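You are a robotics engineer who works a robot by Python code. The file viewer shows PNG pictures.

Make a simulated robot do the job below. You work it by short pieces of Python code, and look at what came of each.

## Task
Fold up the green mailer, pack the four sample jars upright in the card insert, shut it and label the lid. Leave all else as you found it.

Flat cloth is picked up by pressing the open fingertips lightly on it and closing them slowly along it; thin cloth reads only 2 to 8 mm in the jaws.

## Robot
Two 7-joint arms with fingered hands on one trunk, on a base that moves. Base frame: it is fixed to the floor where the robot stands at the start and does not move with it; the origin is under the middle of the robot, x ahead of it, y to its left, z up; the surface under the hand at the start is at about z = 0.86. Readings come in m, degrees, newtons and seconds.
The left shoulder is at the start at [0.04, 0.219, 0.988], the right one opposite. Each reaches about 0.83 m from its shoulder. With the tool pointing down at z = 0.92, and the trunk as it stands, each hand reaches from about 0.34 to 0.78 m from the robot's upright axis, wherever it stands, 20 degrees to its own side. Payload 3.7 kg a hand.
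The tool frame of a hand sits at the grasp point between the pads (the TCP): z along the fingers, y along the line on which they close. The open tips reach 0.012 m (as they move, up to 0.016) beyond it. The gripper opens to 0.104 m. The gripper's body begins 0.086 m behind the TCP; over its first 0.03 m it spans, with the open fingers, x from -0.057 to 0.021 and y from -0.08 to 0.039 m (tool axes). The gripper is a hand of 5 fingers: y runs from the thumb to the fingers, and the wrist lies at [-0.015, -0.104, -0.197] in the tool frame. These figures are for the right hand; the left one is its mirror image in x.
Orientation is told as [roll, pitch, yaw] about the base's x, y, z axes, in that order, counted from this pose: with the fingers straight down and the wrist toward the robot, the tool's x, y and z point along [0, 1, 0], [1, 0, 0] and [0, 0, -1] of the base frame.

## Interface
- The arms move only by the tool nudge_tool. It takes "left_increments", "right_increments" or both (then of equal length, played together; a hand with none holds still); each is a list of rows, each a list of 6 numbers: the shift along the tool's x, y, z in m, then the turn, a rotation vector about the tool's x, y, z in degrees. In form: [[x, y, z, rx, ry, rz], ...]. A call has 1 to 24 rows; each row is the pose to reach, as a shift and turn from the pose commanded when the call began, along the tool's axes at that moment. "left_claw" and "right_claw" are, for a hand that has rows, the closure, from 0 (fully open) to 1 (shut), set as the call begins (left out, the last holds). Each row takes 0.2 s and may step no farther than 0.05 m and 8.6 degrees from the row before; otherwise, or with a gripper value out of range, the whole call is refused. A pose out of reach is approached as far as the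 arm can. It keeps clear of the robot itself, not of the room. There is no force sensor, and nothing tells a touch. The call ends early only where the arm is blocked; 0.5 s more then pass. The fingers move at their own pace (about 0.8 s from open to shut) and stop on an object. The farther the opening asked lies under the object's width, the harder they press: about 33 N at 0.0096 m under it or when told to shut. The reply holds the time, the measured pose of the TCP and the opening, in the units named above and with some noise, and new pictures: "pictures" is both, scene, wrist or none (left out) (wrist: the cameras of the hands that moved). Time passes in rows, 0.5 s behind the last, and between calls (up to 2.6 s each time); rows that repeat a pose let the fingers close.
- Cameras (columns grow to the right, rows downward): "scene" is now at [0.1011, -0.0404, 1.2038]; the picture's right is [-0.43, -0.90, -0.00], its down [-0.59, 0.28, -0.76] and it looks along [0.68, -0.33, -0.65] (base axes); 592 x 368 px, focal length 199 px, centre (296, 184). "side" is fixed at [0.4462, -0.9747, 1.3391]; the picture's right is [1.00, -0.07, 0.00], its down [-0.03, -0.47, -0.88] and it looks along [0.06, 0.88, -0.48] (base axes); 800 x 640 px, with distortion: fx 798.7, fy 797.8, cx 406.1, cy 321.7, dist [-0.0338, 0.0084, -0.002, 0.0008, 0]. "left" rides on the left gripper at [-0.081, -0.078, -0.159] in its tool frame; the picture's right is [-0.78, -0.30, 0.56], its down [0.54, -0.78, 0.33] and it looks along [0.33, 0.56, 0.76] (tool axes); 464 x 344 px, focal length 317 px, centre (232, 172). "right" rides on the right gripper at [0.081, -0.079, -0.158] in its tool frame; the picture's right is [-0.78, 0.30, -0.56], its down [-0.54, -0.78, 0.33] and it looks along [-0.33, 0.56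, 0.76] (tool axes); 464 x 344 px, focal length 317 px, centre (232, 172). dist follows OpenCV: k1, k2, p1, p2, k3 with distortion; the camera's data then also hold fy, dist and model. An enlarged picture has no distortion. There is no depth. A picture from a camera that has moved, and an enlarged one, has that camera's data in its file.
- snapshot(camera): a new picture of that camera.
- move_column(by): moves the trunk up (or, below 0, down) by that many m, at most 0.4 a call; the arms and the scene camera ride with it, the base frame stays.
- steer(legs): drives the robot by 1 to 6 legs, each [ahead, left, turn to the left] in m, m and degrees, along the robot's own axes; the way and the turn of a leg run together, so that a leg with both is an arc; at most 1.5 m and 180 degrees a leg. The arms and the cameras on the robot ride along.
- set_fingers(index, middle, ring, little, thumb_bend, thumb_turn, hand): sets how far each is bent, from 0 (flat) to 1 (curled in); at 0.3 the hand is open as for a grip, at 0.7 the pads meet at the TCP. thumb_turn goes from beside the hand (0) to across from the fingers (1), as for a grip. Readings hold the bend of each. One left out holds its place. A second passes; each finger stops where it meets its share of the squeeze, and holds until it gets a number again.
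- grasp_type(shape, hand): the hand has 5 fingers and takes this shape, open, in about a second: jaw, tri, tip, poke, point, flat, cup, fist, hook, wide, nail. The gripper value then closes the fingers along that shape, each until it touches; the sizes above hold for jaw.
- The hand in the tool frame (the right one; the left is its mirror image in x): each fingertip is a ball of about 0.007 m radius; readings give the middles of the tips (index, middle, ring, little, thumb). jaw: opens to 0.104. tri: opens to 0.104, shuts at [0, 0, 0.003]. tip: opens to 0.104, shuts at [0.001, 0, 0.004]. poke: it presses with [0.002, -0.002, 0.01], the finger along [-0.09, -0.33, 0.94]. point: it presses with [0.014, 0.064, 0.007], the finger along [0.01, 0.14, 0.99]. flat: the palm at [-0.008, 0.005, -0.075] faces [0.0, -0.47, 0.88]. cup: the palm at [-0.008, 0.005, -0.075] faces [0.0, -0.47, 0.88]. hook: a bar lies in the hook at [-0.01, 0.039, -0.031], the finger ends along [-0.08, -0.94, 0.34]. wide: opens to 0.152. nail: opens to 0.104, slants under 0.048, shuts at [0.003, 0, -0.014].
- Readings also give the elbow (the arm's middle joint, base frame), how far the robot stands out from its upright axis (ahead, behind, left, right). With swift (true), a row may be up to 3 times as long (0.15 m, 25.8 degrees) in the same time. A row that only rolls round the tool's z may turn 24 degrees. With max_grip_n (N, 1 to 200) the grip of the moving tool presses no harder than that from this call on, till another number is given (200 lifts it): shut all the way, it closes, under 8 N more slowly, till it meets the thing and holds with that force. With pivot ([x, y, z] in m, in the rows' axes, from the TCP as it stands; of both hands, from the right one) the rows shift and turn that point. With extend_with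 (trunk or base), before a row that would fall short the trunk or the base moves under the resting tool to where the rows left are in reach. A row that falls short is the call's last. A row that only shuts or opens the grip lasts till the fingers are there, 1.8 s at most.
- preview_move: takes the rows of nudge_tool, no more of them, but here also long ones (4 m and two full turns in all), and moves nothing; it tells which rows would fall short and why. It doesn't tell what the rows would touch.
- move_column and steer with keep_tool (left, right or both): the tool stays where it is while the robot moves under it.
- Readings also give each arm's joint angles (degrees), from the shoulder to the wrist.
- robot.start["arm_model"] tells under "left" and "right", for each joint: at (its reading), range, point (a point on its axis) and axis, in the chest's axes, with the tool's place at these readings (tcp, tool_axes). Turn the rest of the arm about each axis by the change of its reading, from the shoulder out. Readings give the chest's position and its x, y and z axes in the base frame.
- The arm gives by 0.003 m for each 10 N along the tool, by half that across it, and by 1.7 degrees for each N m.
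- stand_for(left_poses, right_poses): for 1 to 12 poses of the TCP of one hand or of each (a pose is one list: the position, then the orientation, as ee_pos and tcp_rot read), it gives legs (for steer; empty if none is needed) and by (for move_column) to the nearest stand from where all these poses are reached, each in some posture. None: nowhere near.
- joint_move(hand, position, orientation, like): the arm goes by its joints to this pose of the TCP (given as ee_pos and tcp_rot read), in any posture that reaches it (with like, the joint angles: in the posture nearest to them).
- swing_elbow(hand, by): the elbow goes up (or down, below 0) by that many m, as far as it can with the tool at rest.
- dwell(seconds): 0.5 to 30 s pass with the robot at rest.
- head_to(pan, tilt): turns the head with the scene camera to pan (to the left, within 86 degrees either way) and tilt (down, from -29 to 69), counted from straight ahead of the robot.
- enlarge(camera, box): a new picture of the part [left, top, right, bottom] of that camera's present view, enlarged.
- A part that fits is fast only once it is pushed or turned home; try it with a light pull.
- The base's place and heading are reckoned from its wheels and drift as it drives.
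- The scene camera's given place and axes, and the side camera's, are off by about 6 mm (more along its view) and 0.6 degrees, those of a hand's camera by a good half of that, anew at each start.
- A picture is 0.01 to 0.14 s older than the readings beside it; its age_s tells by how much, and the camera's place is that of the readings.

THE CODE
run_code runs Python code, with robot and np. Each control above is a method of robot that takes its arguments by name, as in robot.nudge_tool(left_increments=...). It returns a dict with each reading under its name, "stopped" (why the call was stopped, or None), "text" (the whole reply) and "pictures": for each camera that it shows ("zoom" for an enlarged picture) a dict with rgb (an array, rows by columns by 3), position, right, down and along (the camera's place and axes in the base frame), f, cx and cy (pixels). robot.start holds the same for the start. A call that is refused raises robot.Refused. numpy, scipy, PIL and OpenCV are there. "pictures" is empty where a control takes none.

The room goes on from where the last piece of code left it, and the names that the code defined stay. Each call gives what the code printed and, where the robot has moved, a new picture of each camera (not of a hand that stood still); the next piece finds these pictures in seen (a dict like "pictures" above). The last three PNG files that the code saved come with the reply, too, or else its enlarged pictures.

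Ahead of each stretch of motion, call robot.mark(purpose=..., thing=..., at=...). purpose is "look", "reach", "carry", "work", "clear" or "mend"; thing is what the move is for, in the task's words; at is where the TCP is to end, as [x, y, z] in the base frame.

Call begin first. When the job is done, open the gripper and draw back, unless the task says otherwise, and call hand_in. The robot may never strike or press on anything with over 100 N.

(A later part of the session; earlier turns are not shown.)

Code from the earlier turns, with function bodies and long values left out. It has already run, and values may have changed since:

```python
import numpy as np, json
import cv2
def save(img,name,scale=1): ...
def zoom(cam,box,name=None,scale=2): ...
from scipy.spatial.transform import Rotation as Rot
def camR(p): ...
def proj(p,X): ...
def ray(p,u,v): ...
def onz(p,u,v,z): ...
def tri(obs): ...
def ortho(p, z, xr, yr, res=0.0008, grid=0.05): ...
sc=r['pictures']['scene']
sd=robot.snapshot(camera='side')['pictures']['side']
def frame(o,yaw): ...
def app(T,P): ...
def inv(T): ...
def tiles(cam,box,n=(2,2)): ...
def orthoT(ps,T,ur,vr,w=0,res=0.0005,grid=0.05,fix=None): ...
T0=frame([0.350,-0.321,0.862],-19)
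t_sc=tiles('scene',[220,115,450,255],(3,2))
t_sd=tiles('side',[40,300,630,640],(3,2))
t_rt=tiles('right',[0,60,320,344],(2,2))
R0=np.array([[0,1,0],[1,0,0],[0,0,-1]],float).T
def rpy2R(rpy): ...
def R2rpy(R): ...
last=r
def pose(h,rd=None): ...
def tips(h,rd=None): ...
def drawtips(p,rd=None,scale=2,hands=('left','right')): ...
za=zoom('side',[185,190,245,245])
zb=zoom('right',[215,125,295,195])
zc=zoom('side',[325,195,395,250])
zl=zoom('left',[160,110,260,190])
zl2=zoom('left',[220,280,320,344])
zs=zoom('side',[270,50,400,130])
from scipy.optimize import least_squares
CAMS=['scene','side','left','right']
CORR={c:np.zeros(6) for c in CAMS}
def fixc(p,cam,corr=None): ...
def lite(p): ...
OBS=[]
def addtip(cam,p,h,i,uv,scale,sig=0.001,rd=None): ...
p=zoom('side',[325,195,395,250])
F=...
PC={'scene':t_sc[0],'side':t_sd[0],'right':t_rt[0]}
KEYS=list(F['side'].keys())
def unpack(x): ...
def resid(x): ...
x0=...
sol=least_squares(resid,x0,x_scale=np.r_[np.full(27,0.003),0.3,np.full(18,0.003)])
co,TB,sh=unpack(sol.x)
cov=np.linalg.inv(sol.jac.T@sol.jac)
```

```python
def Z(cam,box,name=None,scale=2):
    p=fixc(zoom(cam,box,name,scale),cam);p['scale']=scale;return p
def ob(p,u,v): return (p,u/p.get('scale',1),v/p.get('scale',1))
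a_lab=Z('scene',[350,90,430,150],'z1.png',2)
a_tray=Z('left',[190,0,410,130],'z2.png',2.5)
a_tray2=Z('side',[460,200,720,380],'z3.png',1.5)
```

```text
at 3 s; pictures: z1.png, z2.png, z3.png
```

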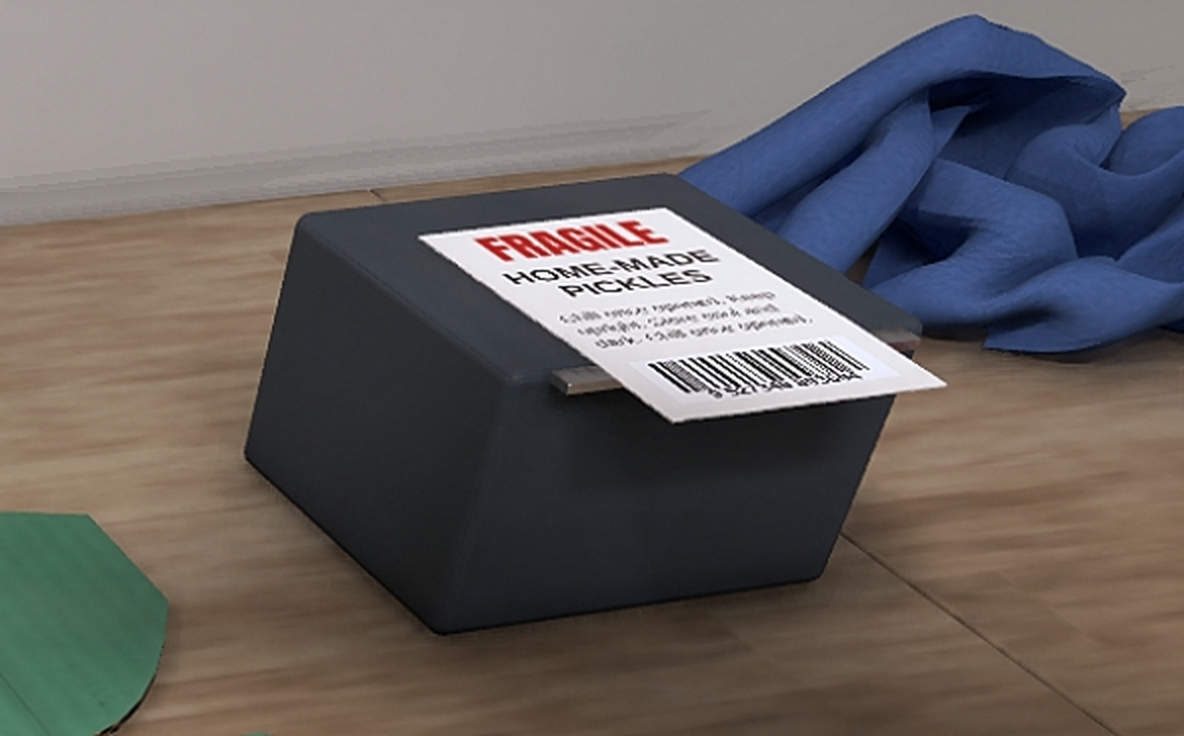

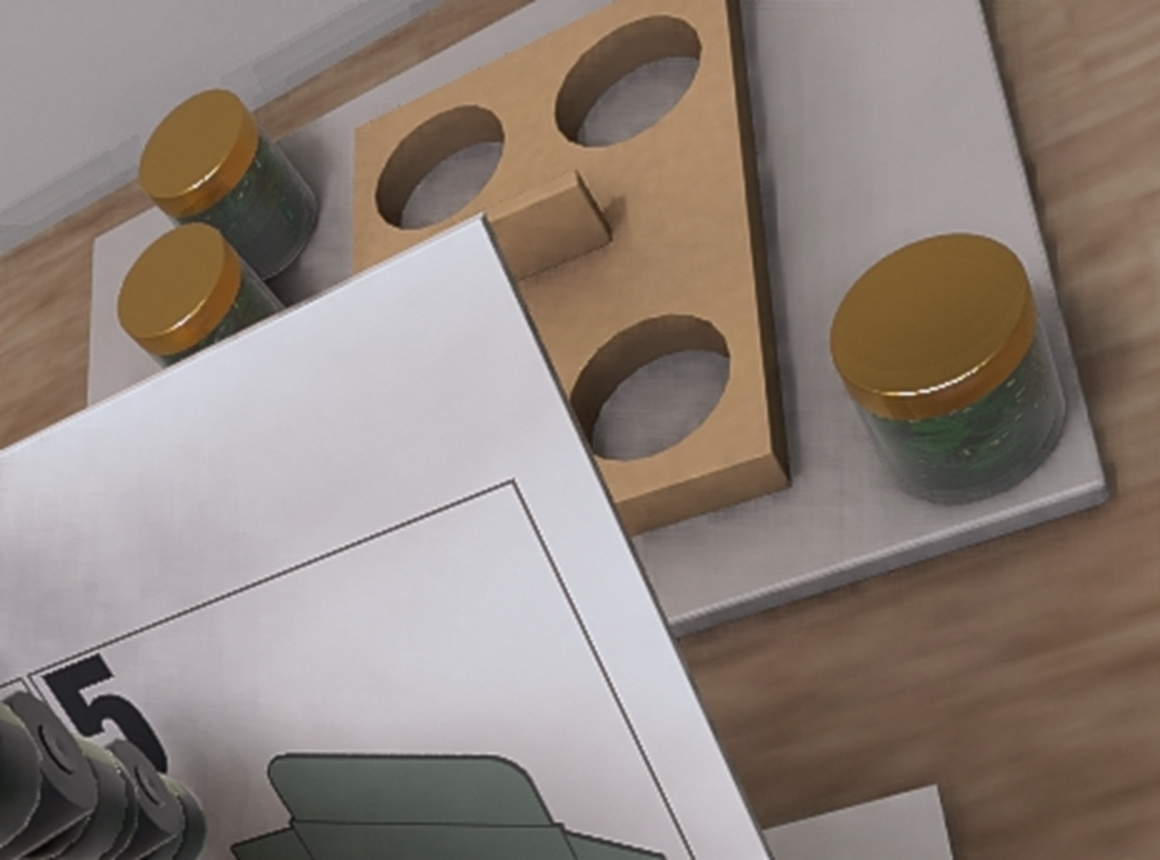

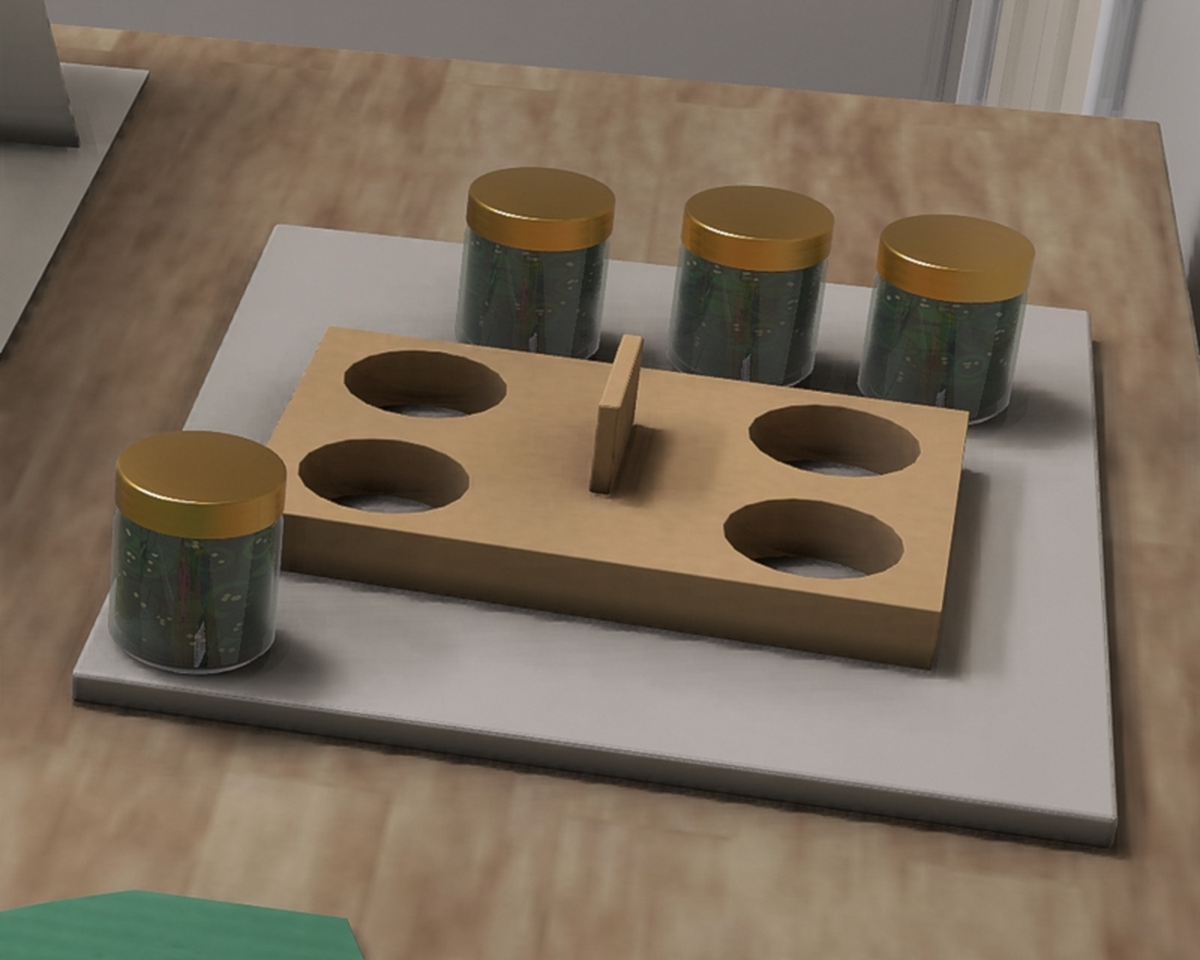

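```python
TB0=TB.copy(); Bi=inv(TB0)
def show(n,*o):
    X,e=tri(o);print(n,app(Bi,X),e);return X
M={}
M['j1']=show('jar1 top',ob(a_tray,931,314),ob(a_tray2,201,466))
M['j4']=show('jar far top',ob(a_tray,194,143),ob(a_tray2,957,243))
M['j3']=show('jar mid top',ob(a_tray,174,280),ob(a_tray2,758,213))
M['j2']=onz(*ob(a_tray2,542,194),M['j3'][2]);print(app(Bi,M['j2']))
M['h_fr']=show('hole far right',ob(a_tray,628,81),ob(a_tray2,813,538))
M['h_fl']=show('hole far left',ob(a_tray,440,166),ob(a_tray2,834,440))
M['h_nr']=show('hole near right',ob(a_tray,650,387),ob(a_tray2,384,475))
M['i_fl']=show('ins far left',ob(a_tray,356,128),ob(a_tray2,968,411))
zi=M['h_fr'][2]
for n,q in [('nl',(330,327)),('fr',(942,611)),('hnl',(425,384))]: print(n,app(Bi,onz(*ob(a_tray2,*q),zi)))
print('nr',app(Bi,onz(*ob(a_tray,771,454),zi)))
M['tab']=show('tab top right',ob(a_tray,577,173),ob(a_tray2,609,405))
print('tab other',app(Bi,onz(*ob(a_tray2,632,336),M['tab'][2])),[app(Bi,onz(*ob(a_tray2,*q),M['tab'][2])) for q in [(598,405),(619,406)]])
M['tray']=show('tray corner',ob(a_tray,1104,480),ob(a_tray2,73,676))
print('jar dia',np.linalg.norm(onz(*ob(a_tray2,116,466),M['j1'][2])-onz(*ob(a_tray2,286,466),M['j1'][2])),'hole',np.linalg.norm(onz(*ob(a_tray2,723,532),zi)-onz(*ob(a_tray2,904,544),zi)))
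sdf=fixc(sd,'side');scf=fixc(sc,'scene')
show('card top right',ob(a_tray,484,214),(sdf,398,101))
print('card bottom right',app(Bi,onz(sdf,296,291,0.861)),'foot back',app(Bi,onz(sdf,435,309,0.861)))
b_lab=Z('side',[250,540,530,640]);b_lab['scale']=1.5
M['l1']=show('label near left',ob(a_lab,672,421),ob(b_lab,201,696))
M['l2']=show('label far left',ob(a_lab,418,236),ob(b_lab,931,839))
for q in [(946,385),(665,208)]: print(app(Bi,onz(*ob(a_lab,*q),M['l1'][2])))
for q in [(441,634),(245,457),(820,578)]: print('disp',app(Bi,onz(*ob(a_lab,*q),0.859)))
print('robot',app(Bi,[0,0,0]))
AM=robot.start['arm_model']
def fk(h,q,full=False):
    m=AM[h];T=np.eye(4);pts=[];axs=[]
    for i in range(7):
        a=np.array(m['axis'][i]);a=a/np.linalg.norm(a);p=np.array(m['point'][i])
        pts.append(app(T,p));axs.append(T[:3,:3]@a)
        R=Rot.from_rotvec(a*np.radians(q[i]-m['at'][i])).as_matrix()
        A=np.eye(4);A[:3,:3]=R;A[:3,3]=p-R@p;T=T@A
    E=np.eye(4);E[:3,:3]=Rot.from_matrix(np.array(m['tool_axes']).T).as_matrix();E[:3,3]=m['tcp']
    E=T@E
    return (E,np.array(pts),np.array(axs)) if full else E
for h in('left','right'):
    E,pts,axs=fk(h,AM[h]['at'],True);print(h,app(inv(E),pts[4:]),np.linalg.norm(np.diff(pts,axis=0),axis=1))
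```

```text
jar1 top [0.1976 0.2721 0.0577] [0.0008, 0.0008]
jar far top [0.3919 0.4759 0.0572] [0.0012, 0.0012]
jar mid top [0.3346 0.4852 0.0574] [0.0011, 0.0011]
[0.271  0.4871 0.0574]
hole far right [0.356  0.3375 0.024 ] [0.001, 0.001]
hole far left [0.3614 0.4012 0.0244] [0.0008, 0.0008]
hole near right [0.2398 0.3469 0.0244] [0.0008, 0.0008]
ins far left [0.3988 0.4301 0.0245] [0.0009, 0.0009]
nl [0.2136 0.4471 0.024 ]
fr [0.3894 0.3049 0.024 ]
hnl [0.2455 0.4128 0.024 ]
nr [0.2018 0.3188 0.024 ]
tab top right [0.2986 0.3494 0.0519] [0.0005, 0.0005]
tab other [0.3027 0.3987 0.0519] [array([0.296 , 0.3496, 0.0519]), array([0.3015, 0.3504, 0.0519])]
tray corner [0.1713 0.2482 0.0053] [0.0004, 0.0004]
jar dia 0.0442528357945916 hole 0.047657240904715514
card top right [0.0618 0.2992 0.2653] [0.0005, 0.0005]
card bottom right [-0.0863  0.3111 -0.0006] foot back [ 0.1071  0.3067 -0.0006]
label near left [ 0.136  -0.2398  0.0727] [0.0001, 0.0001]
label far left [ 0.2506 -0.2391  0.0736] [0.0, 0.0]
[ 0.136  -0.3157  0.0727]
[ 0.2525 -0.317   0.0727]
disp [ 0.1719 -0.2219 -0.0026]
disp [ 0.2797 -0.2204 -0.0026]
disp [ 0.1724 -0.3392 -0.0026]
robot [-0.4325  0.1925 -0.8616]
left [[ 0.2026 -0.1365 -0.1388]
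 [ 0.015  -0.1045 -0.1972]
 [ 0.015  -0.0713 -0.1533]] [0.0685 0.0952 0.2229 0.0958 0.1991 0.055 ]
right [[-0.1134 -0.174  -0.0387]
 [-0.015  -0.1044 -0.1972]
 [-0.0151 -0.0712 -0.1533]] [0.0685 0.0951 0.223  0.0958 0.199  0.055 ]
at 3 s; pictures: 052_zoom.png
```

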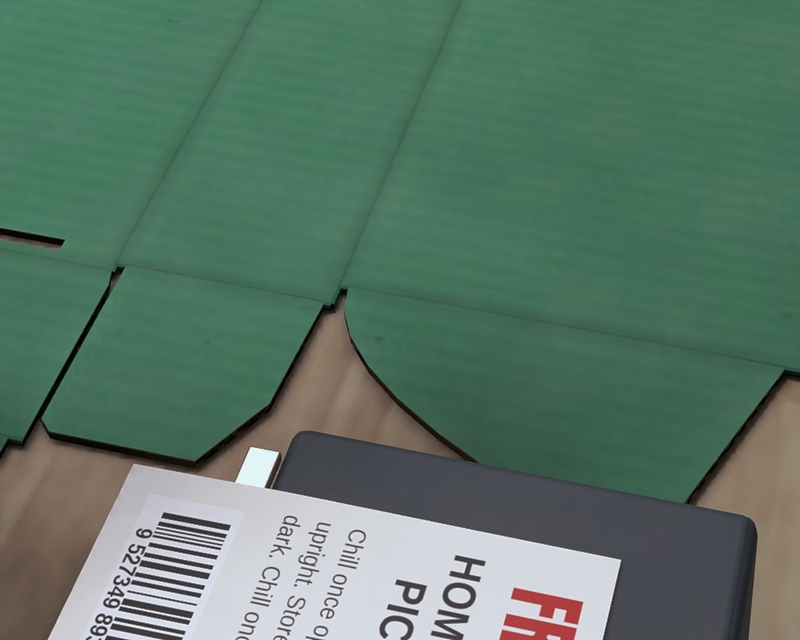

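```python
def P(pos,yaw=0,pitch=0,roll=0,B=None):
    """tool pose in box frame: pitch>0 tips the fingers forward (tool z toward tool +y); roll about tool y"""
    R=Rot.from_euler('z',yaw,degrees=True).as_matrix()@Rot.from_euler('y',-pitch,degrees=True).as_matrix()@Rot.from_euler('x',roll,degrees=True).as_matrix()@R0
    T=np.eye(4);T[:3,:3]=R;T[:3,3]=pos
    return (TB if B is None else B)@T
def ik(h,E,q0,it=60,wq=0.0):
    q=np.array(q0,float);rg=np.array(AM[h]['range'])
    for _ in range(it):
        T,pts,axs=fk(h,q,True)
        e=np.r_[E[:3,3]-T[:3,3],0.2*Rot.from_matrix(E[:3,:3]@T[:3,:3].T).as_rotvec()]
        if np.linalg.norm(e)<2e-4: break
        J=np.vstack([np.cross(axs,T[:3,3]-pts).T,0.2*axs.T])
        for k in range(3):
            dq=np.degrees(J.T@np.linalg.solve(J@J.T+2e-4*np.eye(6),e))
            bad=((q>=rg[:,1]-1e-6)&(dq>0))|((q<=rg[:,0]+1e-6)&(dq<0))
            if not bad.any(): break
            J[:,bad]=0
        dq*=min(1,20/max(abs(dq).max(),1e-9))
        q=np.clip(q+dq,rg[:,0],rg[:,1])
    return q,np.linalg.norm(e)
def margin(h,q):
    rg=np.array(AM[h]['range']);return np.minimum(q-rg[:,0],rg[:,1]-q)
def selfmotion(h,E,q,step=6,n=40):
    out=[q];rg=np.array(AM[h]['range'])
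    for sg in(1,-1):
        qq=q.copy();prev=None
        for _ in range(n):
            T,pts,axs=fk(h,qq,True)
            J=np.vstack([np.cross(axs,T[:3,3]-pts).T,0.2*axs.T])
            nv=np.linalg.svd(J)[2][-1]
            if prev is None: nv=nv*sg*np.sign(nv[2] if abs(nv[2])>1e-3 else 1)
            elif nv@prev<0: nv=-nv
            prev=nv;q2=qq+step*nv
            if (margin(h,q2)<0).any(): break
            qq,e=ik(h,E,q2,5)
            if e>1e-3: break
            out.append(qq)
    return out
def chestT(u,v,z,yaw=0,B=None):
    B=TB0 if B is None else B
    T=B@frame([u,v,0],yaw);T[2,3]=z;return T
test={'right':[P([-0.12,-0.03,0.01],0,20),P([-0.08,-0.16,0.04],30),P([0.14,-0.12,0.01],20),P([0,-0.24,0.01],90,10),P([0,-0.1,0.14],90),P([0,-0.1,0.04],90),P([0,-0.03,0.01],60),P([0.1,-0.1,0.2],90)]}
import time
for u in(-0.48,-0.55):
  for z in(1.08,1.16,1.23):
    C=inv(chestT(u,0,z));o=[]
    for E in test['right']:
        q,e=ik('right',C@E,AM['right']['at'])
        if e>1e-3: o.append('X%.3f'%e);continue
        qs=selfmotion('right',C@E,q,10,15);b=max(qs,key=lambda q:margin('right',q).min())
        m=margin('right',b);o.append('%d(j%d)'%(m.min(),m.argmin()+1))
    print(u,z,o)
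```

```text
-0.48 1.08 ['2(j4)', '10(j4)', '55(j2)', '39(j6)', '40(j5)', '48(j6)', '41(j4)', '27(j6)']
-0.48 1.16 ['8(j4)', '11(j4)', '54(j2)', '43(j5)', '46(j6)', '52(j6)', '43(j4)', '34(j6)']
-0.48 1.23 ['17(j4)', '16(j4)', '52(j2)', '45(j5)', '51(j5)', '57(j5)', '49(j4)', '39(j6)']
-0.55 1.08 ['12(j4)', '25(j4)', '44(j2)', '33(j6)', '35(j6)', '43(j6)', '52(j2)', 'X0.031']
-0.55 1.16 ['18(j4)', '26(j4)', '42(j2)', '36(j6)', '41(j6)', '47(j6)', '51(j2)', 'X0.018']
-0.55 1.23 ['26(j4)', '31(j4)', '38(j2)', '38(j5)', '46(j5)', '51(j2)', '48(j2)', 'X0.012']
at 3 s; pictures: none, as the robot has not moved
```

```python
def brief(r):
    global last
    last=r
    s='t=%.1f stop=%s '%(r['clock'],r['stopped'])
    for h in('left','right'):
        T=inv(TB)@pose(h,r)
        s+='\n %s box %s rpy %s gap %.4f %s q %s'%(h,np.round(T[:3,3],4),np.round(R2rpy(T[:3,:3]),1),r[h+'_finger_gap'],r[h+'_shape'],np.round(r[h+'_joint angles']))
    print(s)
robot.mark(purpose='reach',thing='green mailer',at=[0.29,-0.62,1.29])
r=robot.move_column(by=0.19);brief(r)
r=robot.steer(legs=[[-0.098,-0.179,-18.7]]);brief(r)
r=robot.head_to(pan=0,tilt=52);brief(r)
print(r['text']);print(app(inv(TB),[r['robot x, y, heading'][0],r['robot x, y, heading'][1],0]))
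```

```text
t=6.0 stop=None 
 left box [-0.0385  0.3553  0.4288] rpy [ 0.1  0.  18.8] gap 0.1038 jaw q [ 134.   21.  -84.   92.  -83.   98. -108.]
 right box [ 0.0511 -0.0223  0.4268] rpy [ 0.   0.2 18.7] gap 0.1036 jaw q [ 114.   65.  -53.  100.   89. -115.   33.]
t=8.3 stop=None 
 left box [-0.0728  0.0206  0.428 ] rpy [ 0.1 -0.   0.1] gap 0.1038 jaw q [ 134.   21.  -84.   92.  -84.   98. -108.]
 right box [-0.1086 -0.3629  0.4284] rpy [0.1 0.  0. ] gap 0.1036 jaw q [ 114.   65.  -53.  100.   89. -116.   33.]
t=9.7 stop=None 
 left box [-0.0716  0.0223  0.4275] rpy [0.  0.1 0.2] gap 0.1038 jaw q [ 134.   20.  -84.   92.  -83.   98. -108.]
 right box [-0.108  -0.3616  0.428 ] rpy [0. 0. 0.] gap 0.1036 jaw q [ 114.   65.  -53.  100.   89. -116.   33.]
clock: 9.7
left_ee_pos: [0.2871, -0.2772, 1.2891]
left_tcp_rot: [0.0, 0.1, -18.5]
left_finger_gap: 0.1038
left_shape: jaw
left_bend: [0.3, 0.3, 0.3, 0.3, 0.3, 0.97]
left_fingertips: [[-0.0068, 0.0577, 0.0031], [0.0104, 0.0591, 0.0041], [0.0282, 0.0601, 0.0002], [0.043, 0.0572, -0.0194], [0.0001, -0.0586, 0.0023]]
left_joint angles: [133.7, 20.5, -83.9, 91.6, -83.4, 98.2, -108.1]
left_elbow: [0.2183, 0.0486, 1.3867]
right_ee_pos: [0.1293, -0.629, 1.2896]
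right_tcp_rot: [0.0, 0.0, -18.7]
right_finger_gap: 0.1036
right_shape: jaw
right_bend: [0.3, 0.3, 0.3, 0.3, 0.3, 0.97]
right_fingertips: [[0.006, 0.0578, 0.0026], [-0.011, 0.0592, 0.0033], [-0.0275, 0.0587, 0.0003], [-0.0431, 0.0574, -0.0189], [-0.0007, -0.0595, 0.0016]]
right_joint angles: [114.1, 64.6, -53.4, 99.7, 88.6, -115.5, 33.0]
right_elbow: [-0.1227, -0.6921, 1.2506]
trunk travel left (down, up): [-0.413, 0.059]
robot x, y, heading: [-0.1243, -0.165, -18.7]
stands out: [0.501, 0.335, 0.373, 0.574]
chest position: [-0.1245, -0.1671, 1.1757]
chest axes: [[0.9472, -0.3205, -0.0016], [0.3205, 0.9472, 0.0015], [0.001, -0.0019, 1.0]]
head pan, tilt: [0.0, 52.0]
[-0.4972 -0.0036 -0.8616]
at 10 s; pictures: scene, right, left, side
```

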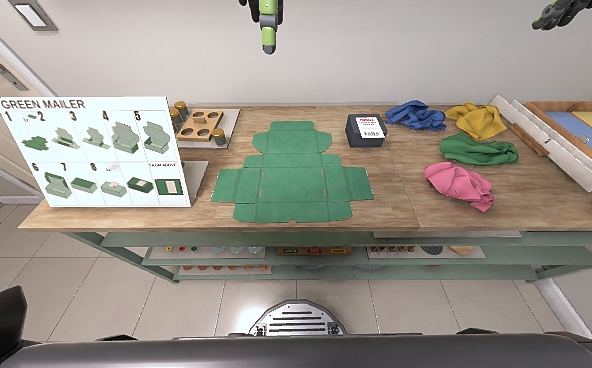

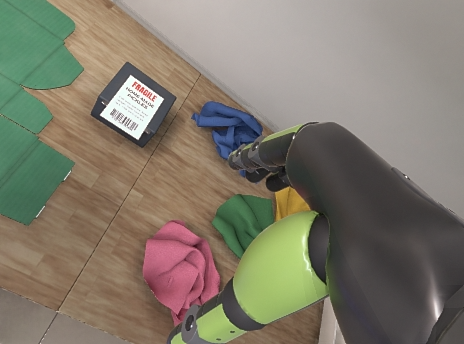

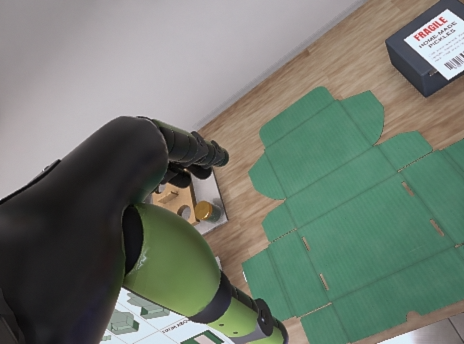

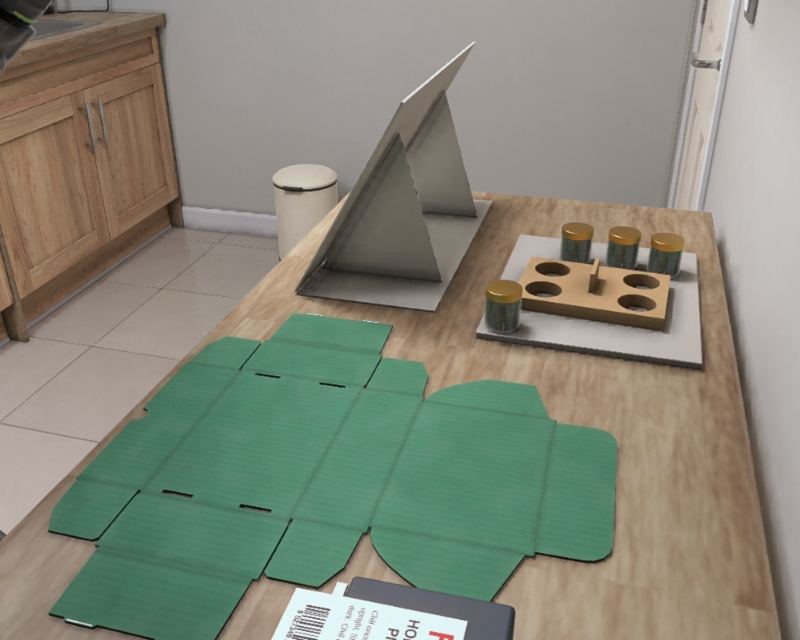

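```python
TH=0.0028;HW=-TH/2
def hinge(p,ax,ang):
    R=Rot.from_rotvec(np.array(ax,float)*np.radians(ang)).as_matrix();p=np.array(p,float)
    A=np.eye(4);A[:3,:3]=R;A[:3,3]=p-R@p;return A
PAN={}
def addp(n,par,p,ax,poly): PAN[n]=dict(par=par,p=p,ax=ax,poly=np.array(poly,float))
addp('base',None,None,None,[(-.072,-.1085),(-.072,.1085),(.072,.1085),(.072,-.1085)])
addp('fw','base',(-.072,0,HW),(0,1,0),[(-.072,-.1055),(-.1403,-.1055),(-.1403,-.011),(-.130,0),(-.1403,.011),(-.1403,.1055),(-.072,.1055)])
addp('bw','base',(.072,0,HW),(0,-1,0),[(.072,-.1055),(.1405,-.1055),(.1405,.1055),(.072,.1055)])
addp('lid','bw',(.1405,0,HW),(0,-1,0),[(.1405,-.0975),(.2807,-.0975),(.2807,.0975),(.1405,.0975)])
addp('tuck','lid',(.2807,0,HW),(0,-1,0),[(.2807,-.093),(.321,-.093),(.337,-.087),(.343,-.071),(.343,.071),(.337,.087),(.321,.093),(.2807,.093)])
for n,s in(('L',1),('R',-1)):
    m=np.array([1,s])
    addp('fe'+n,'fw',(0,s*.1055,HW),(s,0,0),m*np.array([(-.0755,.1055),(-.0755,.169),(-.080,.1733),(-.1222,.1733),(-.135,.149),(-.1385,.1055)]))
    addp('be'+n,'bw',(0,s*.1055,HW),(s,0,0),m*np.array([(.0755,.1055),(.0755,.169),(.080,.1733),(.1222,.1733),(.135,.149),(.1385,.1055)]))
    addp('sw'+n,'base',(0,s*.1085,HW),(s,0,0),m*np.array([(-.0735,.1085),(-.0735,.1775),(.0735,.1775),(.0735,.1085)]))
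    addp('st'+n,'sw'+n,(0,s*.1775,HW),(s,0,0),m*np.array([(-.07,.1775),(-.07,.184),(.07,.184),(.07,.1775)]))
    addp('iw'+n,'st'+n,(0,s*.184,HW),(s,0,0),m*np.array([(-.07,.184),(-.0662,.2503),(-.051,.2503),(-.049,.2535),(-.027,.2535),(-.025,.2503),(.025,.2503),(.027,.2535),(.049,.2535),(.051,.2503),(.0662,.2503),(.07,.184)]))
    addp('lf'+n,'lid',(0,s*.0975,HW),(s,0,0),m*np.array([(.143,.0975),(.146,.108),(.158,.125),(.178,.141),(.203,.1567),(.2533,.1567),(.274,.0975)]))
ANG={k:0.0 for k in PAN if k!='base'}
def PT(n,ang=None):
    ang=ANG if ang is None else {**ANG,**ang}
    if n=='base': return np.eye(4)
    d=PAN[n];return PT(d['par'],ang)@hinge(d['p'],d['ax'],ang[n])
def ppt(n,u,v,w=0,ang=None,B=None): return app((TB if B is None else B)@PT(n,ang),[u,v,w])
def overlay(p,scale=2,ang=None,B=None,tipsrd=True,w=0):
    im=drawtips(p,scale=scale) if tipsrd else cv2.resize(np.ascontiguousarray(p['rgb']),None,fx=scale,fy=scale,interpolation=cv2.INTER_CUBIC)
    polys=[(n,d['poly']) for n,d in PAN.items()]+[('base',np.array([(a*.023,b*.1005),(a*.053,b*.1005),(a*.053,b*.1045),(a*.023,b*.1045)])) for a in(1,-1) for b in(1,-1)]
    for n,poly in polys:
        X=app((TB if B is None else B)@PT(n,ang),np.c_[poly,np.full(len(poly),w)])
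        if ((X-p['position'])@p['along']).min()<0.02: continue
        uv=proj(p,X)*scale
        cv2.polylines(im,[np.round(uv*8).astype(np.int32)],True,(255,255,0),1,cv2.LINE_AA,3)
    return im
DRIFT=np.eye(4)
_fixc=fixc
def fixc(p,cam,corr=None):
    q=_fixc(p,cam,corr)
    if cam=='side':
        q['position']=app(DRIFT,q['position'])
        for k in('right','down','along'): q[k]=DRIFT[:3,:3]@q[k]
    return q
def green(im):
    im=im.astype(np.float32);return (im[...,1]-im[...,0])/(im.sum(2)+20)
ref=orthoT(t_sd,TB0,(-0.17,0.37),(-0.3,0.3),grid=0,fix=lambda p:_fixc(p,'side'))
t2={'scene':tiles('scene',[200,110,385,235],(2,2)),'left':tiles('left',[230,80,464,344],(2,2)),'right':tiles('right',[0,0,100,230],(1,2))}
for i,c in enumerate(t2):
    im=orthoT(t2[c],TB,(-0.17,0.37),(-0.3,0.3),grid=0,fix=lambda p:fixc(p,c))
    for n,d in PAN.items():
        uv=np.c_[(0.3-d['poly'][:,1])/.0005,(0.37-d['poly'][:,0])/.0005]
        cv2.polylines(im,[np.round(uv*8).astype(np.int32)],True,(255,255,0),1,cv2.LINE_AA,3)
    save(im,'o%d.png'%i)
```

```text
at 10 s; pictures: o0.png, o1.png, o2.png
```

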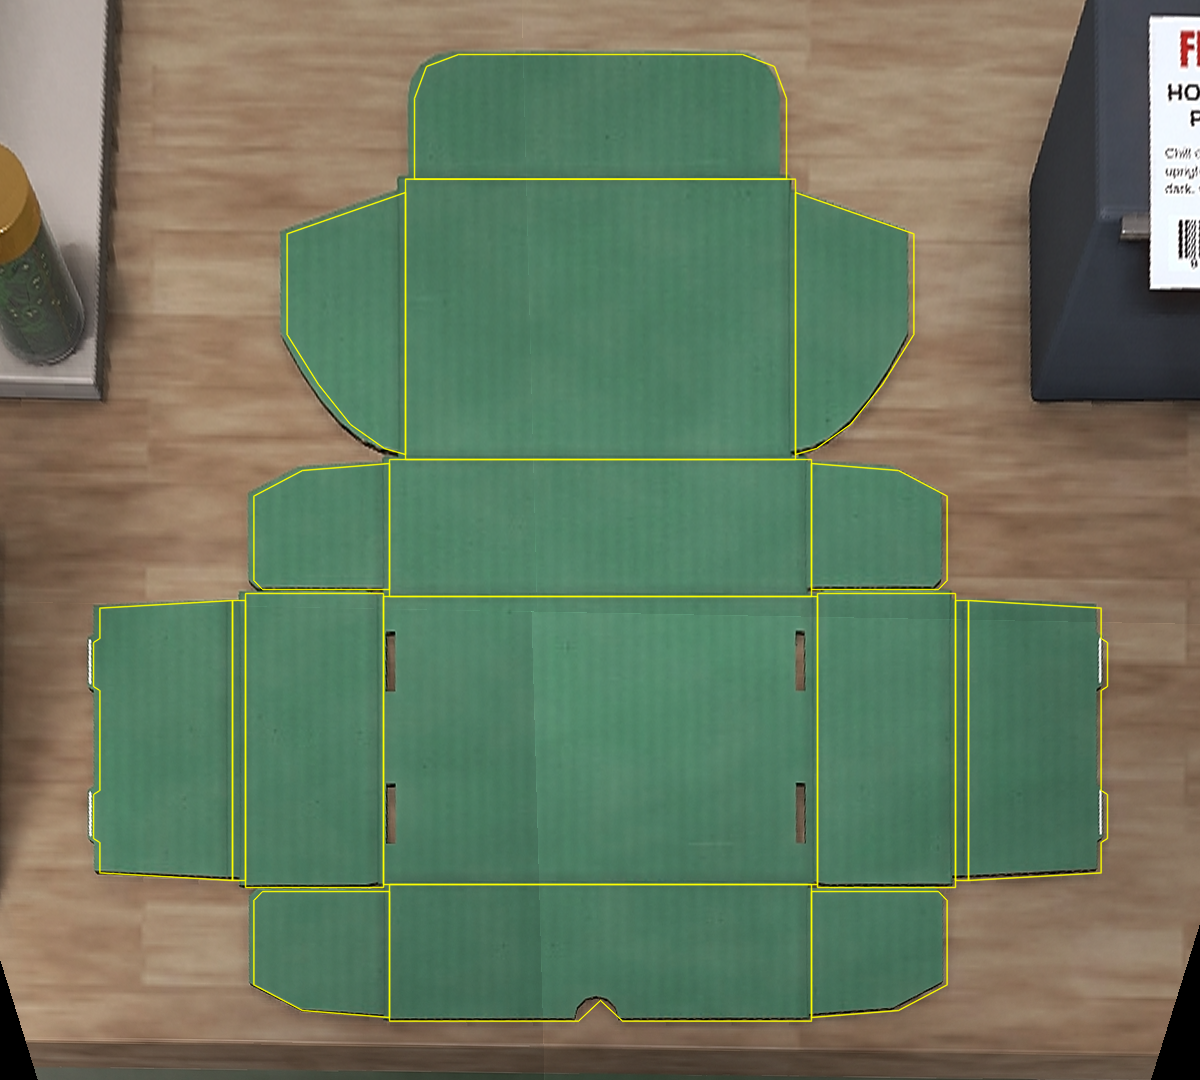

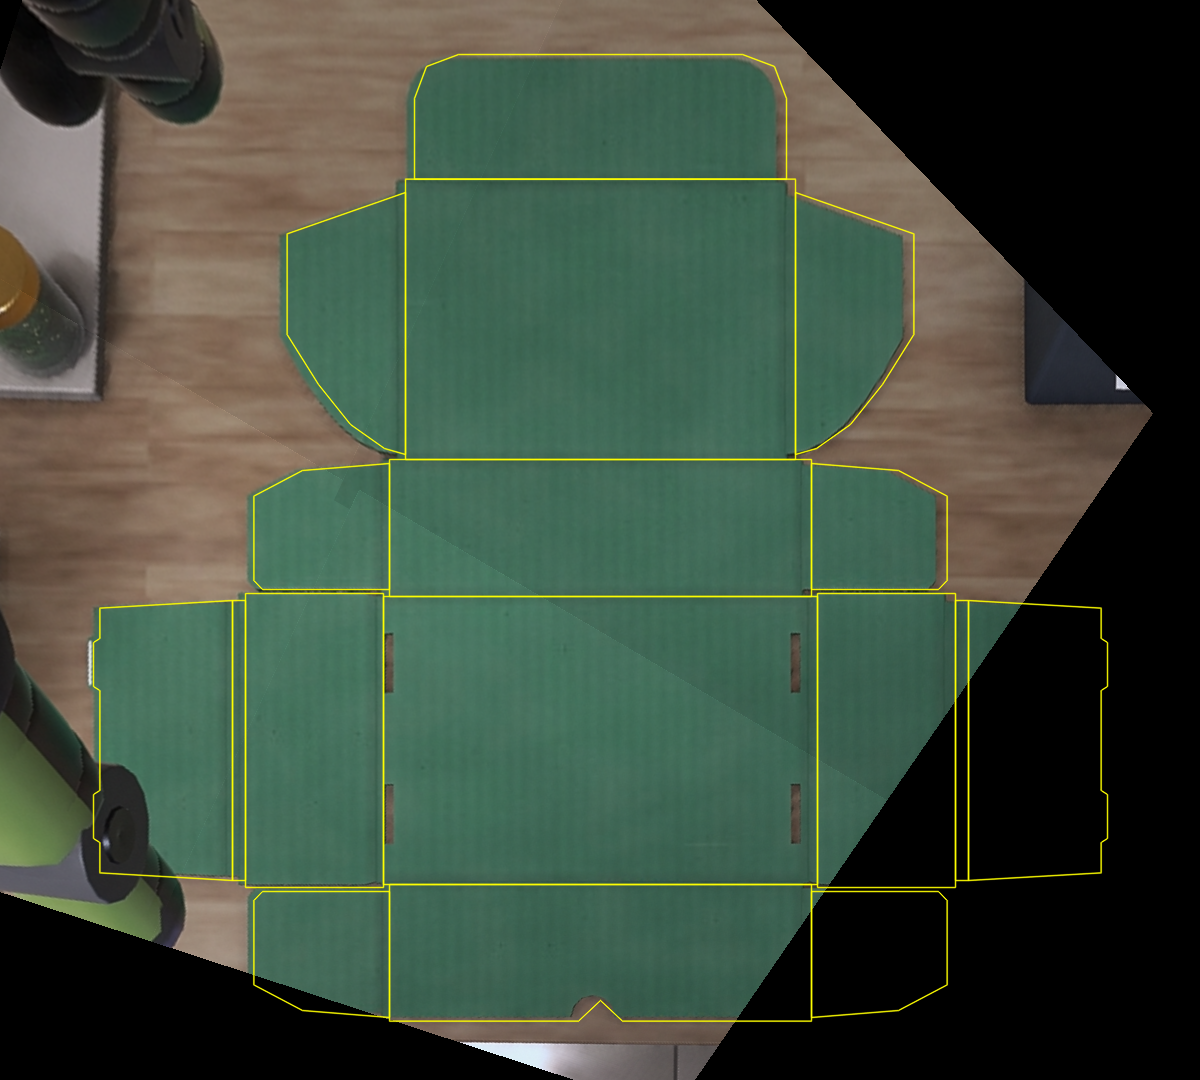

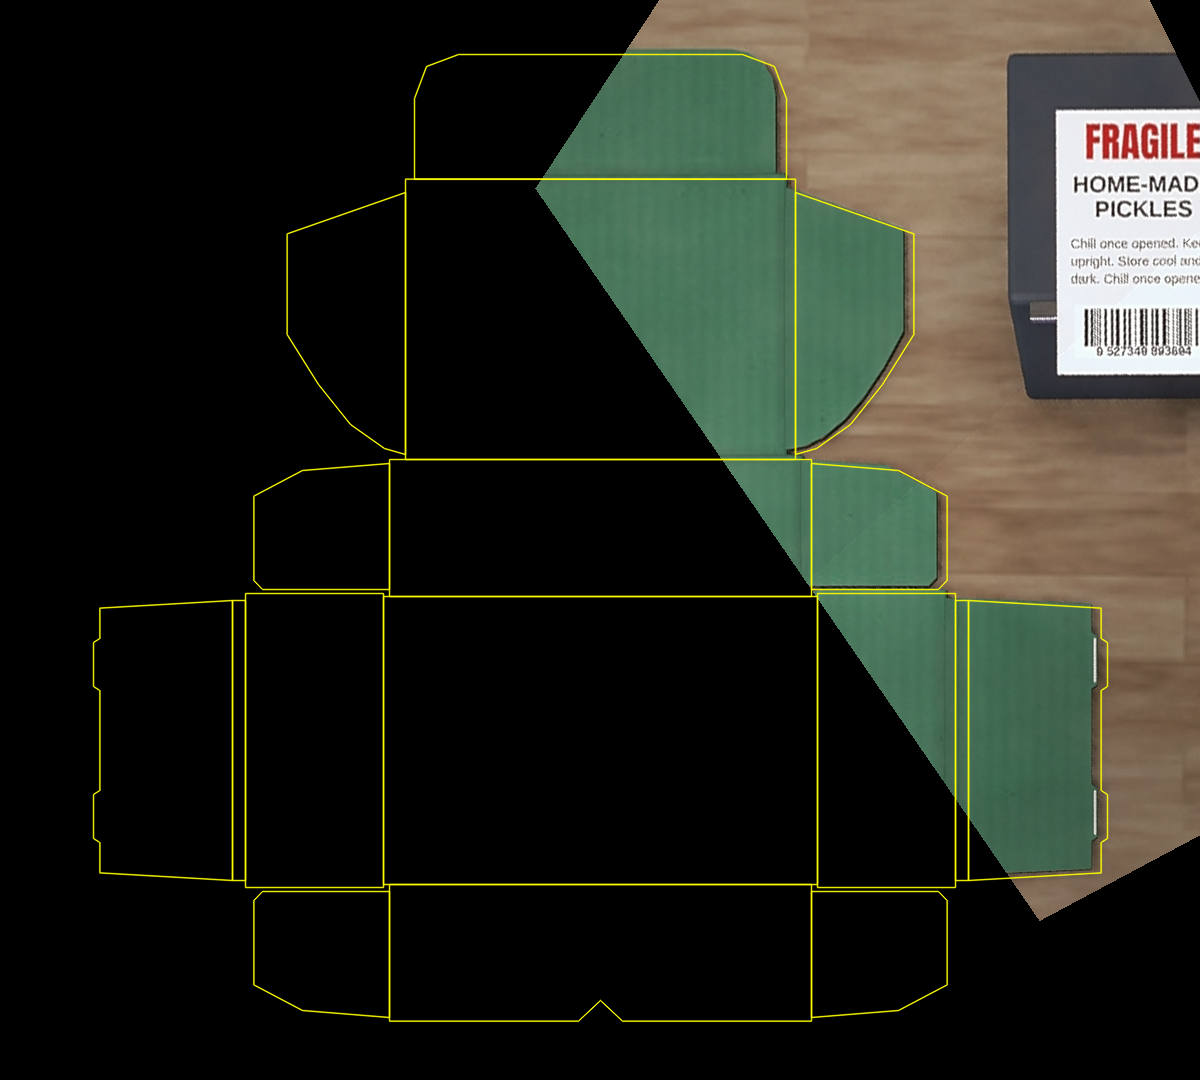

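```python
from scipy.interpolate import CubicSpline, PchipInterpolator
from scipy.spatial.transform import Slerp, RotationSpline
DRIFT=TB0@frame([0.001,0.003,0],0)@inv(TB0); TB=DRIFT@TB0; TW=TB.copy()
CMD={h:pose(h) for h in('left','right')}
def dist(A,B): return np.linalg.norm(A[:3,3]-B[:3,3]),np.degrees(Rot.from_matrix(A[:3,:3].T@B[:3,:3]).magnitude())
def curve(ws,ds=0.04,da=7.5,smooth=True):
    seg=np.array([max(dist(a,b)[0]/ds,dist(a,b)[1]/da,1e-4) for a,b in zip(ws[:-1],ws[1:])]);s=np.r_[0,np.cumsum(seg)]
    pos=np.array([w[:3,3] for w in ws]);rot=Rot.from_matrix([w[:3,:3] for w in ws])
    pl=app(inv(TW),pos)
    fp=PchipInterpolator(s,pl) if smooth else (lambda t:np.array([np.interp(t,s,pl[:,i]) for i in range(3)]))
    fr=Slerp(s,rot)
    def f(t):
        t=min(max(t*s[-1],0),s[-1]);T=np.eye(4);T[:3,3]=app(TW,fp(t));T[:3,:3]=fr(t).as_matrix();return T
    return f,s[-1]
def ease(n,on=True):
    if not on or n<4: return np.arange(1,n+1)/n
    v=np.ones(n);v[0]=0.45;v[-1]=0.35;v[-2]=0.75
    return np.cumsum(v)/v.sum()
def plan(left=None,right=None,ds=0.04,da=7.5,n=None,smooth=True,eased=True):
    cs={h:curve([CMD[h]]+list(w),ds,da,smooth) for h,w in(('left',left),('right',right)) if w is not None}
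    L=max(c[1] for c in cs.values());N=n or max(1,int(np.ceil(L+(1.45 if eased and L>2 else 0))))
    while True:
        out={h:[c[0](t) for t in ease(N,eased)] for h,c in cs.items()}
        ok=all(dist(a,b)[0]<0.049 and dist(a,b)[1]<8.4 for h in out for a,b in zip([CMD[h]]+out[h][:-1],out[h]))
        if ok: return out
        N+=1
def torows(h,Ts,ref=None):
    A=inv(CMD[h] if ref is None else ref);rows=[]
    for T in Ts:
        D=A@T;rows.append([float(x) for x in np.r_[D[:3,3],np.degrees(Rot.from_matrix(D[:3,:3]).as_rotvec())]])
    return rows
def err(h,r=None):
    r=r or last;T=pose(h,r)
    return np.round(1000*TB[:3,:3].T@(T[:3,3]-CMD[h][:3,3]),1),np.round(TB[:3,:3].T@np.degrees(Rot.from_matrix(T[:3,:3]@CMD[h][:3,:3].T).as_rotvec()),1)
def brief(r,tp=False):
    global last
    last=r
    s='t=%.1f stop=%s chest z %.3f'%(r['clock'],r['stopped'],r['chest position'][2])
    for h in('left','right'):
        T=inv(TB)@pose(h,r);e=err(h,r)
        s+='\n %s %s rpy %s err(mm,deg) %s %s gap %.4f %s q %s elb %s'%(h,np.round(T[:3,3],4),np.round(R2rpy(T[:3,:3]),1),e[0],e[1],r[h+'_finger_gap'],r[h+'_shape'],np.round(r[h+'_joint angles']),np.round(app(inv(TB),r[h+'_elbow']),2))
        if tp: s+='\n    bend %s tips(tool) %s\n    tips(box) %s'%(r[h+'_bend'],r[h+'_fingertips'],np.round(app(inv(TB),tips(h,r)),4).tolist())
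    print(s)
def play(pl,quiet=False,tp=False,**kw):
    global last
    N=len(next(iter(pl.values())));k=int(np.ceil(N/24));cuts=np.linspace(0,N,k+1).round().astype(int)
    for a,b in zip(cuts[:-1],cuts[1:]):
        args={h+'_increments':torows(h,pl[h][a:b]) for h in pl}
        r=robot.nudge_tool(**args,**kw);last=r
        kw={k_:v for k_,v in kw.items() if not k_.endswith('claw')}
        if r['stopped']:
            print('STOPPED',r['text'][:700])
            for h in pl: CMD[h]=pose(h,r)
            brief(r,tp);raise RuntimeError('stopped')
        for h in pl: CMD[h]=pl[h][b-1]
    if not quiet: brief(r,tp)
    return r
def go(left=None,right=None,ds=0.04,da=7.5,n=None,smooth=True,eased=True,**kw):
    return play(plan(left,right,ds,da,n,smooth,eased),**kw)
def prev(pl):
    N=len(next(iter(pl.values())));idx=np.unique(np.linspace(0,N-1,min(N,24)).round().astype(int))
    r=robot.preview_move(**{h+'_increments':torows(h,[pl[h][i] for i in idx]) for h in pl});print(N,'rows;',r['text'][:600]);return r
def mark(purpose,thing,T): robot.mark(purpose=purpose,thing=thing,at=[float(x) for x in (T[:3,3] if np.ndim(T)==2 else T)])
Lh=P([0.015,0.055,0.04],-75);Rh=P([-0.125,-0.06,0.06],0,0)
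pl=plan([Lh],[Rh]);r_=prev(pl);print(r_.keys())
```

```text
14 rows; left hand would fall short: row 11, 12, 13, 14 (row 11: joint 7 at its end (1 is at the shoulder); short by 0.028 m and 5.0 degrees; another posture of the arm reaches the last pose; with extend_with the robot looks for a place from which the rows are in reach)
left fingertips at the last pose, as now bent (base frame): [[0.37, -0.328, 0.901], [0.387, -0.33, 0.9], [0.404, -0.332, 0.904], [0.419, -0.33, 0.923], [0.384, -0.211, 0.902]]
right fingertips at the last pose, as now bent (base frame): [[0.267, -0.347, 0.92], [0.262, -0.364, 0.919], [0.257, -0.38, 0.923], [0.25, -0.393, 0.942], [0.154,
dict_keys(['stopped', 'text', 'left hand would fall short', 'left fingertips at the last pose, as now bent (base frame)', 'right fingertips at the last pose, as now bent (base frame)', 'pictures'])
at 10 s; pictures: scene, side
```

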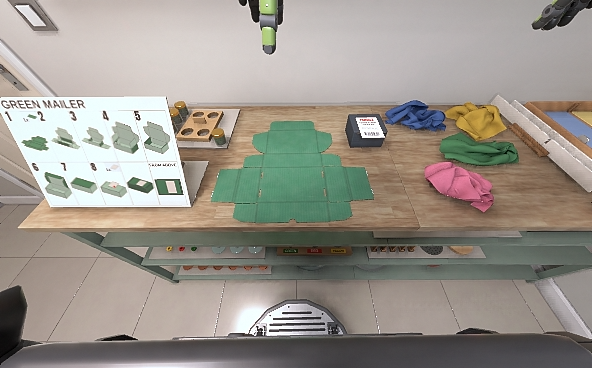

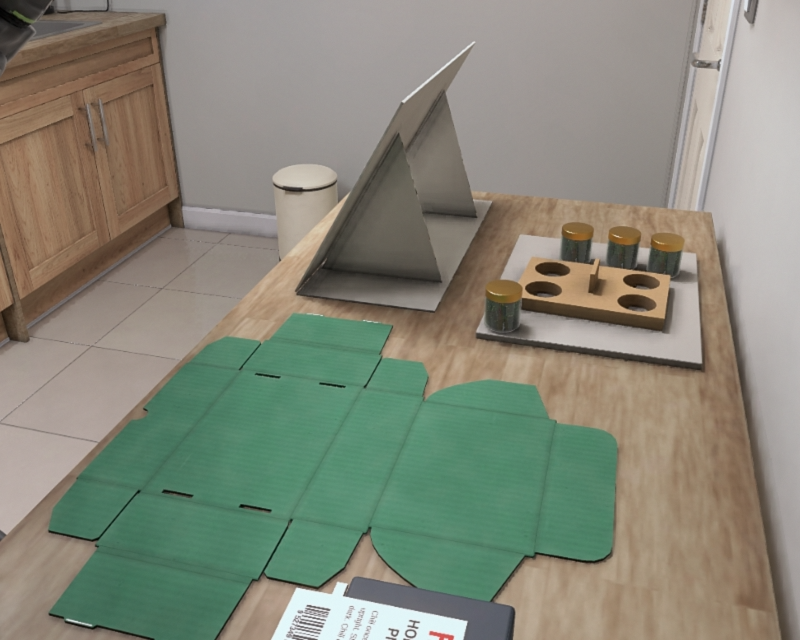

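```python
def chest(r=None):
    r=r or last;T=np.eye(4);T[:3,:3]=Rot.from_matrix(np.array(r['chest axes']).T).as_matrix();T[:3,3]=r['chest position'];return T
def flip(q):
    q=np.array(q,float);w=lambda a:(a+180)%360-180
    q[4]=w(q[4]+180);q[5]=-q[5];q[6]=w(q[6]+180);return q
def best(h,E,q0,C=None):
    C=inv(chest() if C is None else C);q,e=ik(h,C@E,q0)
    if e>1e-3: return None,e
    qs=selfmotion(h,C@E,q,10,15);b=max(qs,key=lambda q:margin(h,q).min())
    return b,margin(h,b).min()
qR=np.array(last['right_joint angles']);qL=np.array(last['left_joint angles'])
for nm,E in [('front',P([-0.12,-0.06,0.01],0,0)),('front20',P([-0.12,-0.06,0.01],0,25)),('ear',P([-0.08,-0.16,0.04],30)),('back',P([0.14,-0.12,0.01],0)),('side',P([0,-0.24,0.01],90,10)),('sidetop',P([0,-0.1,0.14],90)),('sidein',P([0,-0.1,0.04],90)),('hold',P([0,-0.04,0.01],75)),('lid',P([0.1,-0.1,0.2],90)),('lid45',P([0.1,-0.1,0.2],90,45)),('out',P([0,-0.15,0.04],-45))]:
    o=[]
    for q0 in(np.array([60,50,-60,90,90,-70,90.]),flip([60,50,-60,90,90,-70,90.])):
        b,m=best('right',E,q0)
        o.append('none %.3f'%m if b is None else '%s m%d elb %s'%(np.round(b),m,np.round(app(inv(TB)@chest(),fk('right',b,True)[1][3]),2)))
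    print(nm,' | '.join(o))
```

```text
front [ 104.   17. -128.  129.   43.  -74.  127.] m14 elb [-0.16 -0.3   0.38] | [  72.   30.  -97.  129. -148.   95.  -80.] m14 elb [-0.19 -0.37  0.22]
front20 [-18.  -8. -33. 134. -39. -62.  20.] m10 elb [-0.54 -0.17  0.01] | [  99.    1. -141.  134. -158.  102.  -29.] m5 elb [-0.14 -0.22  0.35]
ear [ 107.   53. -128.  128.   46.  -42.   65.] m16 elb [-0.26 -0.47  0.36] | [  33.   47.  -39.  128. -134.   79. -153.] m16 elb [-0.32 -0.45  0.13]
back [ 77.  25. -89.  73.  48. -60.  59.] m47 elb [-0.17 -0.34  0.25] | [  85.   24. -103.   73. -125.   54. -115.] m39 elb [-0.16 -0.34  0.28]
side [ 63.  51. -70.  73. 121. -71. -80.] m43 elb [-0.26 -0.46  0.22] | none 0.043
sidetop [ 89.  38. -84.  86. 114. -68. -46.] m46 elb [-0.2  -0.41  0.31] | none 0.091
sidein [ 79.  37. -88.  84. 111. -59. -52.] m53 elb [-0.2  -0.4   0.27] | none 0.044
hold [ 76.  32. -89.  88.  93. -48. -24.] m55 elb [-0.19 -0.38  0.25] | none 0.066
lid [ 99.  19. -91.  45. 128. -81. -65.] m34 elb [-0.16 -0.31  0.36] | none 0.131
lid45 [ 70.  23. -41.  43. 128. -84. -78.] m31 elb [-0.17 -0.34  0.22] | [  99.   25. -131.   43. -151.  -78. -107.] m13 elb [-0.17 -0.35  0.35]
out [ 101.   24. -118.  104.   63.  -87.  129.] m27 elb [-0.17 -0.34  0.36] | [ 101.   24. -118.  104. -117.   87.  -51.] m27 elb [-0.17 -0.34  0.36]
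at 10 s; pictures: none, as the robot has not moved
```

```python
L1=P([0.0,0.055,0.17],-75)
b,m=best('left',L1,[76,32,-89,88,93,-48,-24]);print(np.round(b),m)
C=inv(TB)@chest()
for t in np.linspace(0,1,11):
    E,pts,_=fk('left',qL+(b-qL)*t,True)
    print(round(t,1),app(C,E[:3,3]),'wrist',app(C,pts[5]),'elbow',app(C,pts[3]))
```

```text
[ 96.  37. -89.  92. 108. -60. -23.] 51.85286468339585
0.0 [-0.0753  0.0206  0.4294] wrist [-0.1796  0.0357  0.6267] elbow [-0.2402  0.3045  0.5261]
0.1 [-0.1187 -0.0492  0.4102] wrist [-0.1543  0.0475  0.6087] elbow [-0.2287  0.3133  0.5092]
0.2 [-0.1574 -0.1047  0.4392] wrist [-0.1304  0.0596  0.5885] elbow [-0.2187  0.322   0.4916]
0.3 [-0.1613 -0.1354  0.5008] wrist [-0.1082  0.0717  0.5663] elbow [-0.2102  0.3307  0.4734]
0.4 [-0.1165 -0.1369  0.562 ] wrist [-0.0878  0.084   0.5421] elbow [-0.2033  0.3392  0.4548]
0.5 [-0.0326 -0.1125  0.5872] wrist [-0.0695  0.0964  0.5162] elbow [-0.198   0.3476  0.4358]
0.6 [ 0.0609 -0.0718  0.5545] wrist [-0.0532  0.1089  0.4887] elbow [-0.1943  0.3559  0.4167]
0.7 [ 0.1275 -0.0273  0.4665] wrist [-0.0393  0.1215  0.4599] elbow [-0.1922  0.364   0.3976]
0.8 [0.1399 0.0105 0.3486] wrist [-0.0278  0.1342  0.4299] elbow [-0.1916  0.3721  0.3785]
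0.9 [0.0918 0.0371 0.2386] wrist [-0.0188  0.1469  0.3989] elbow [-0.1927  0.38    0.3598]
1.0 [-0.     0.055  0.17 ] wrist [-0.0124  0.1597  0.3672] elbow [-0.1952  0.3878  0.3414]
at 10 s; pictures: none, as the robot has not moved
```

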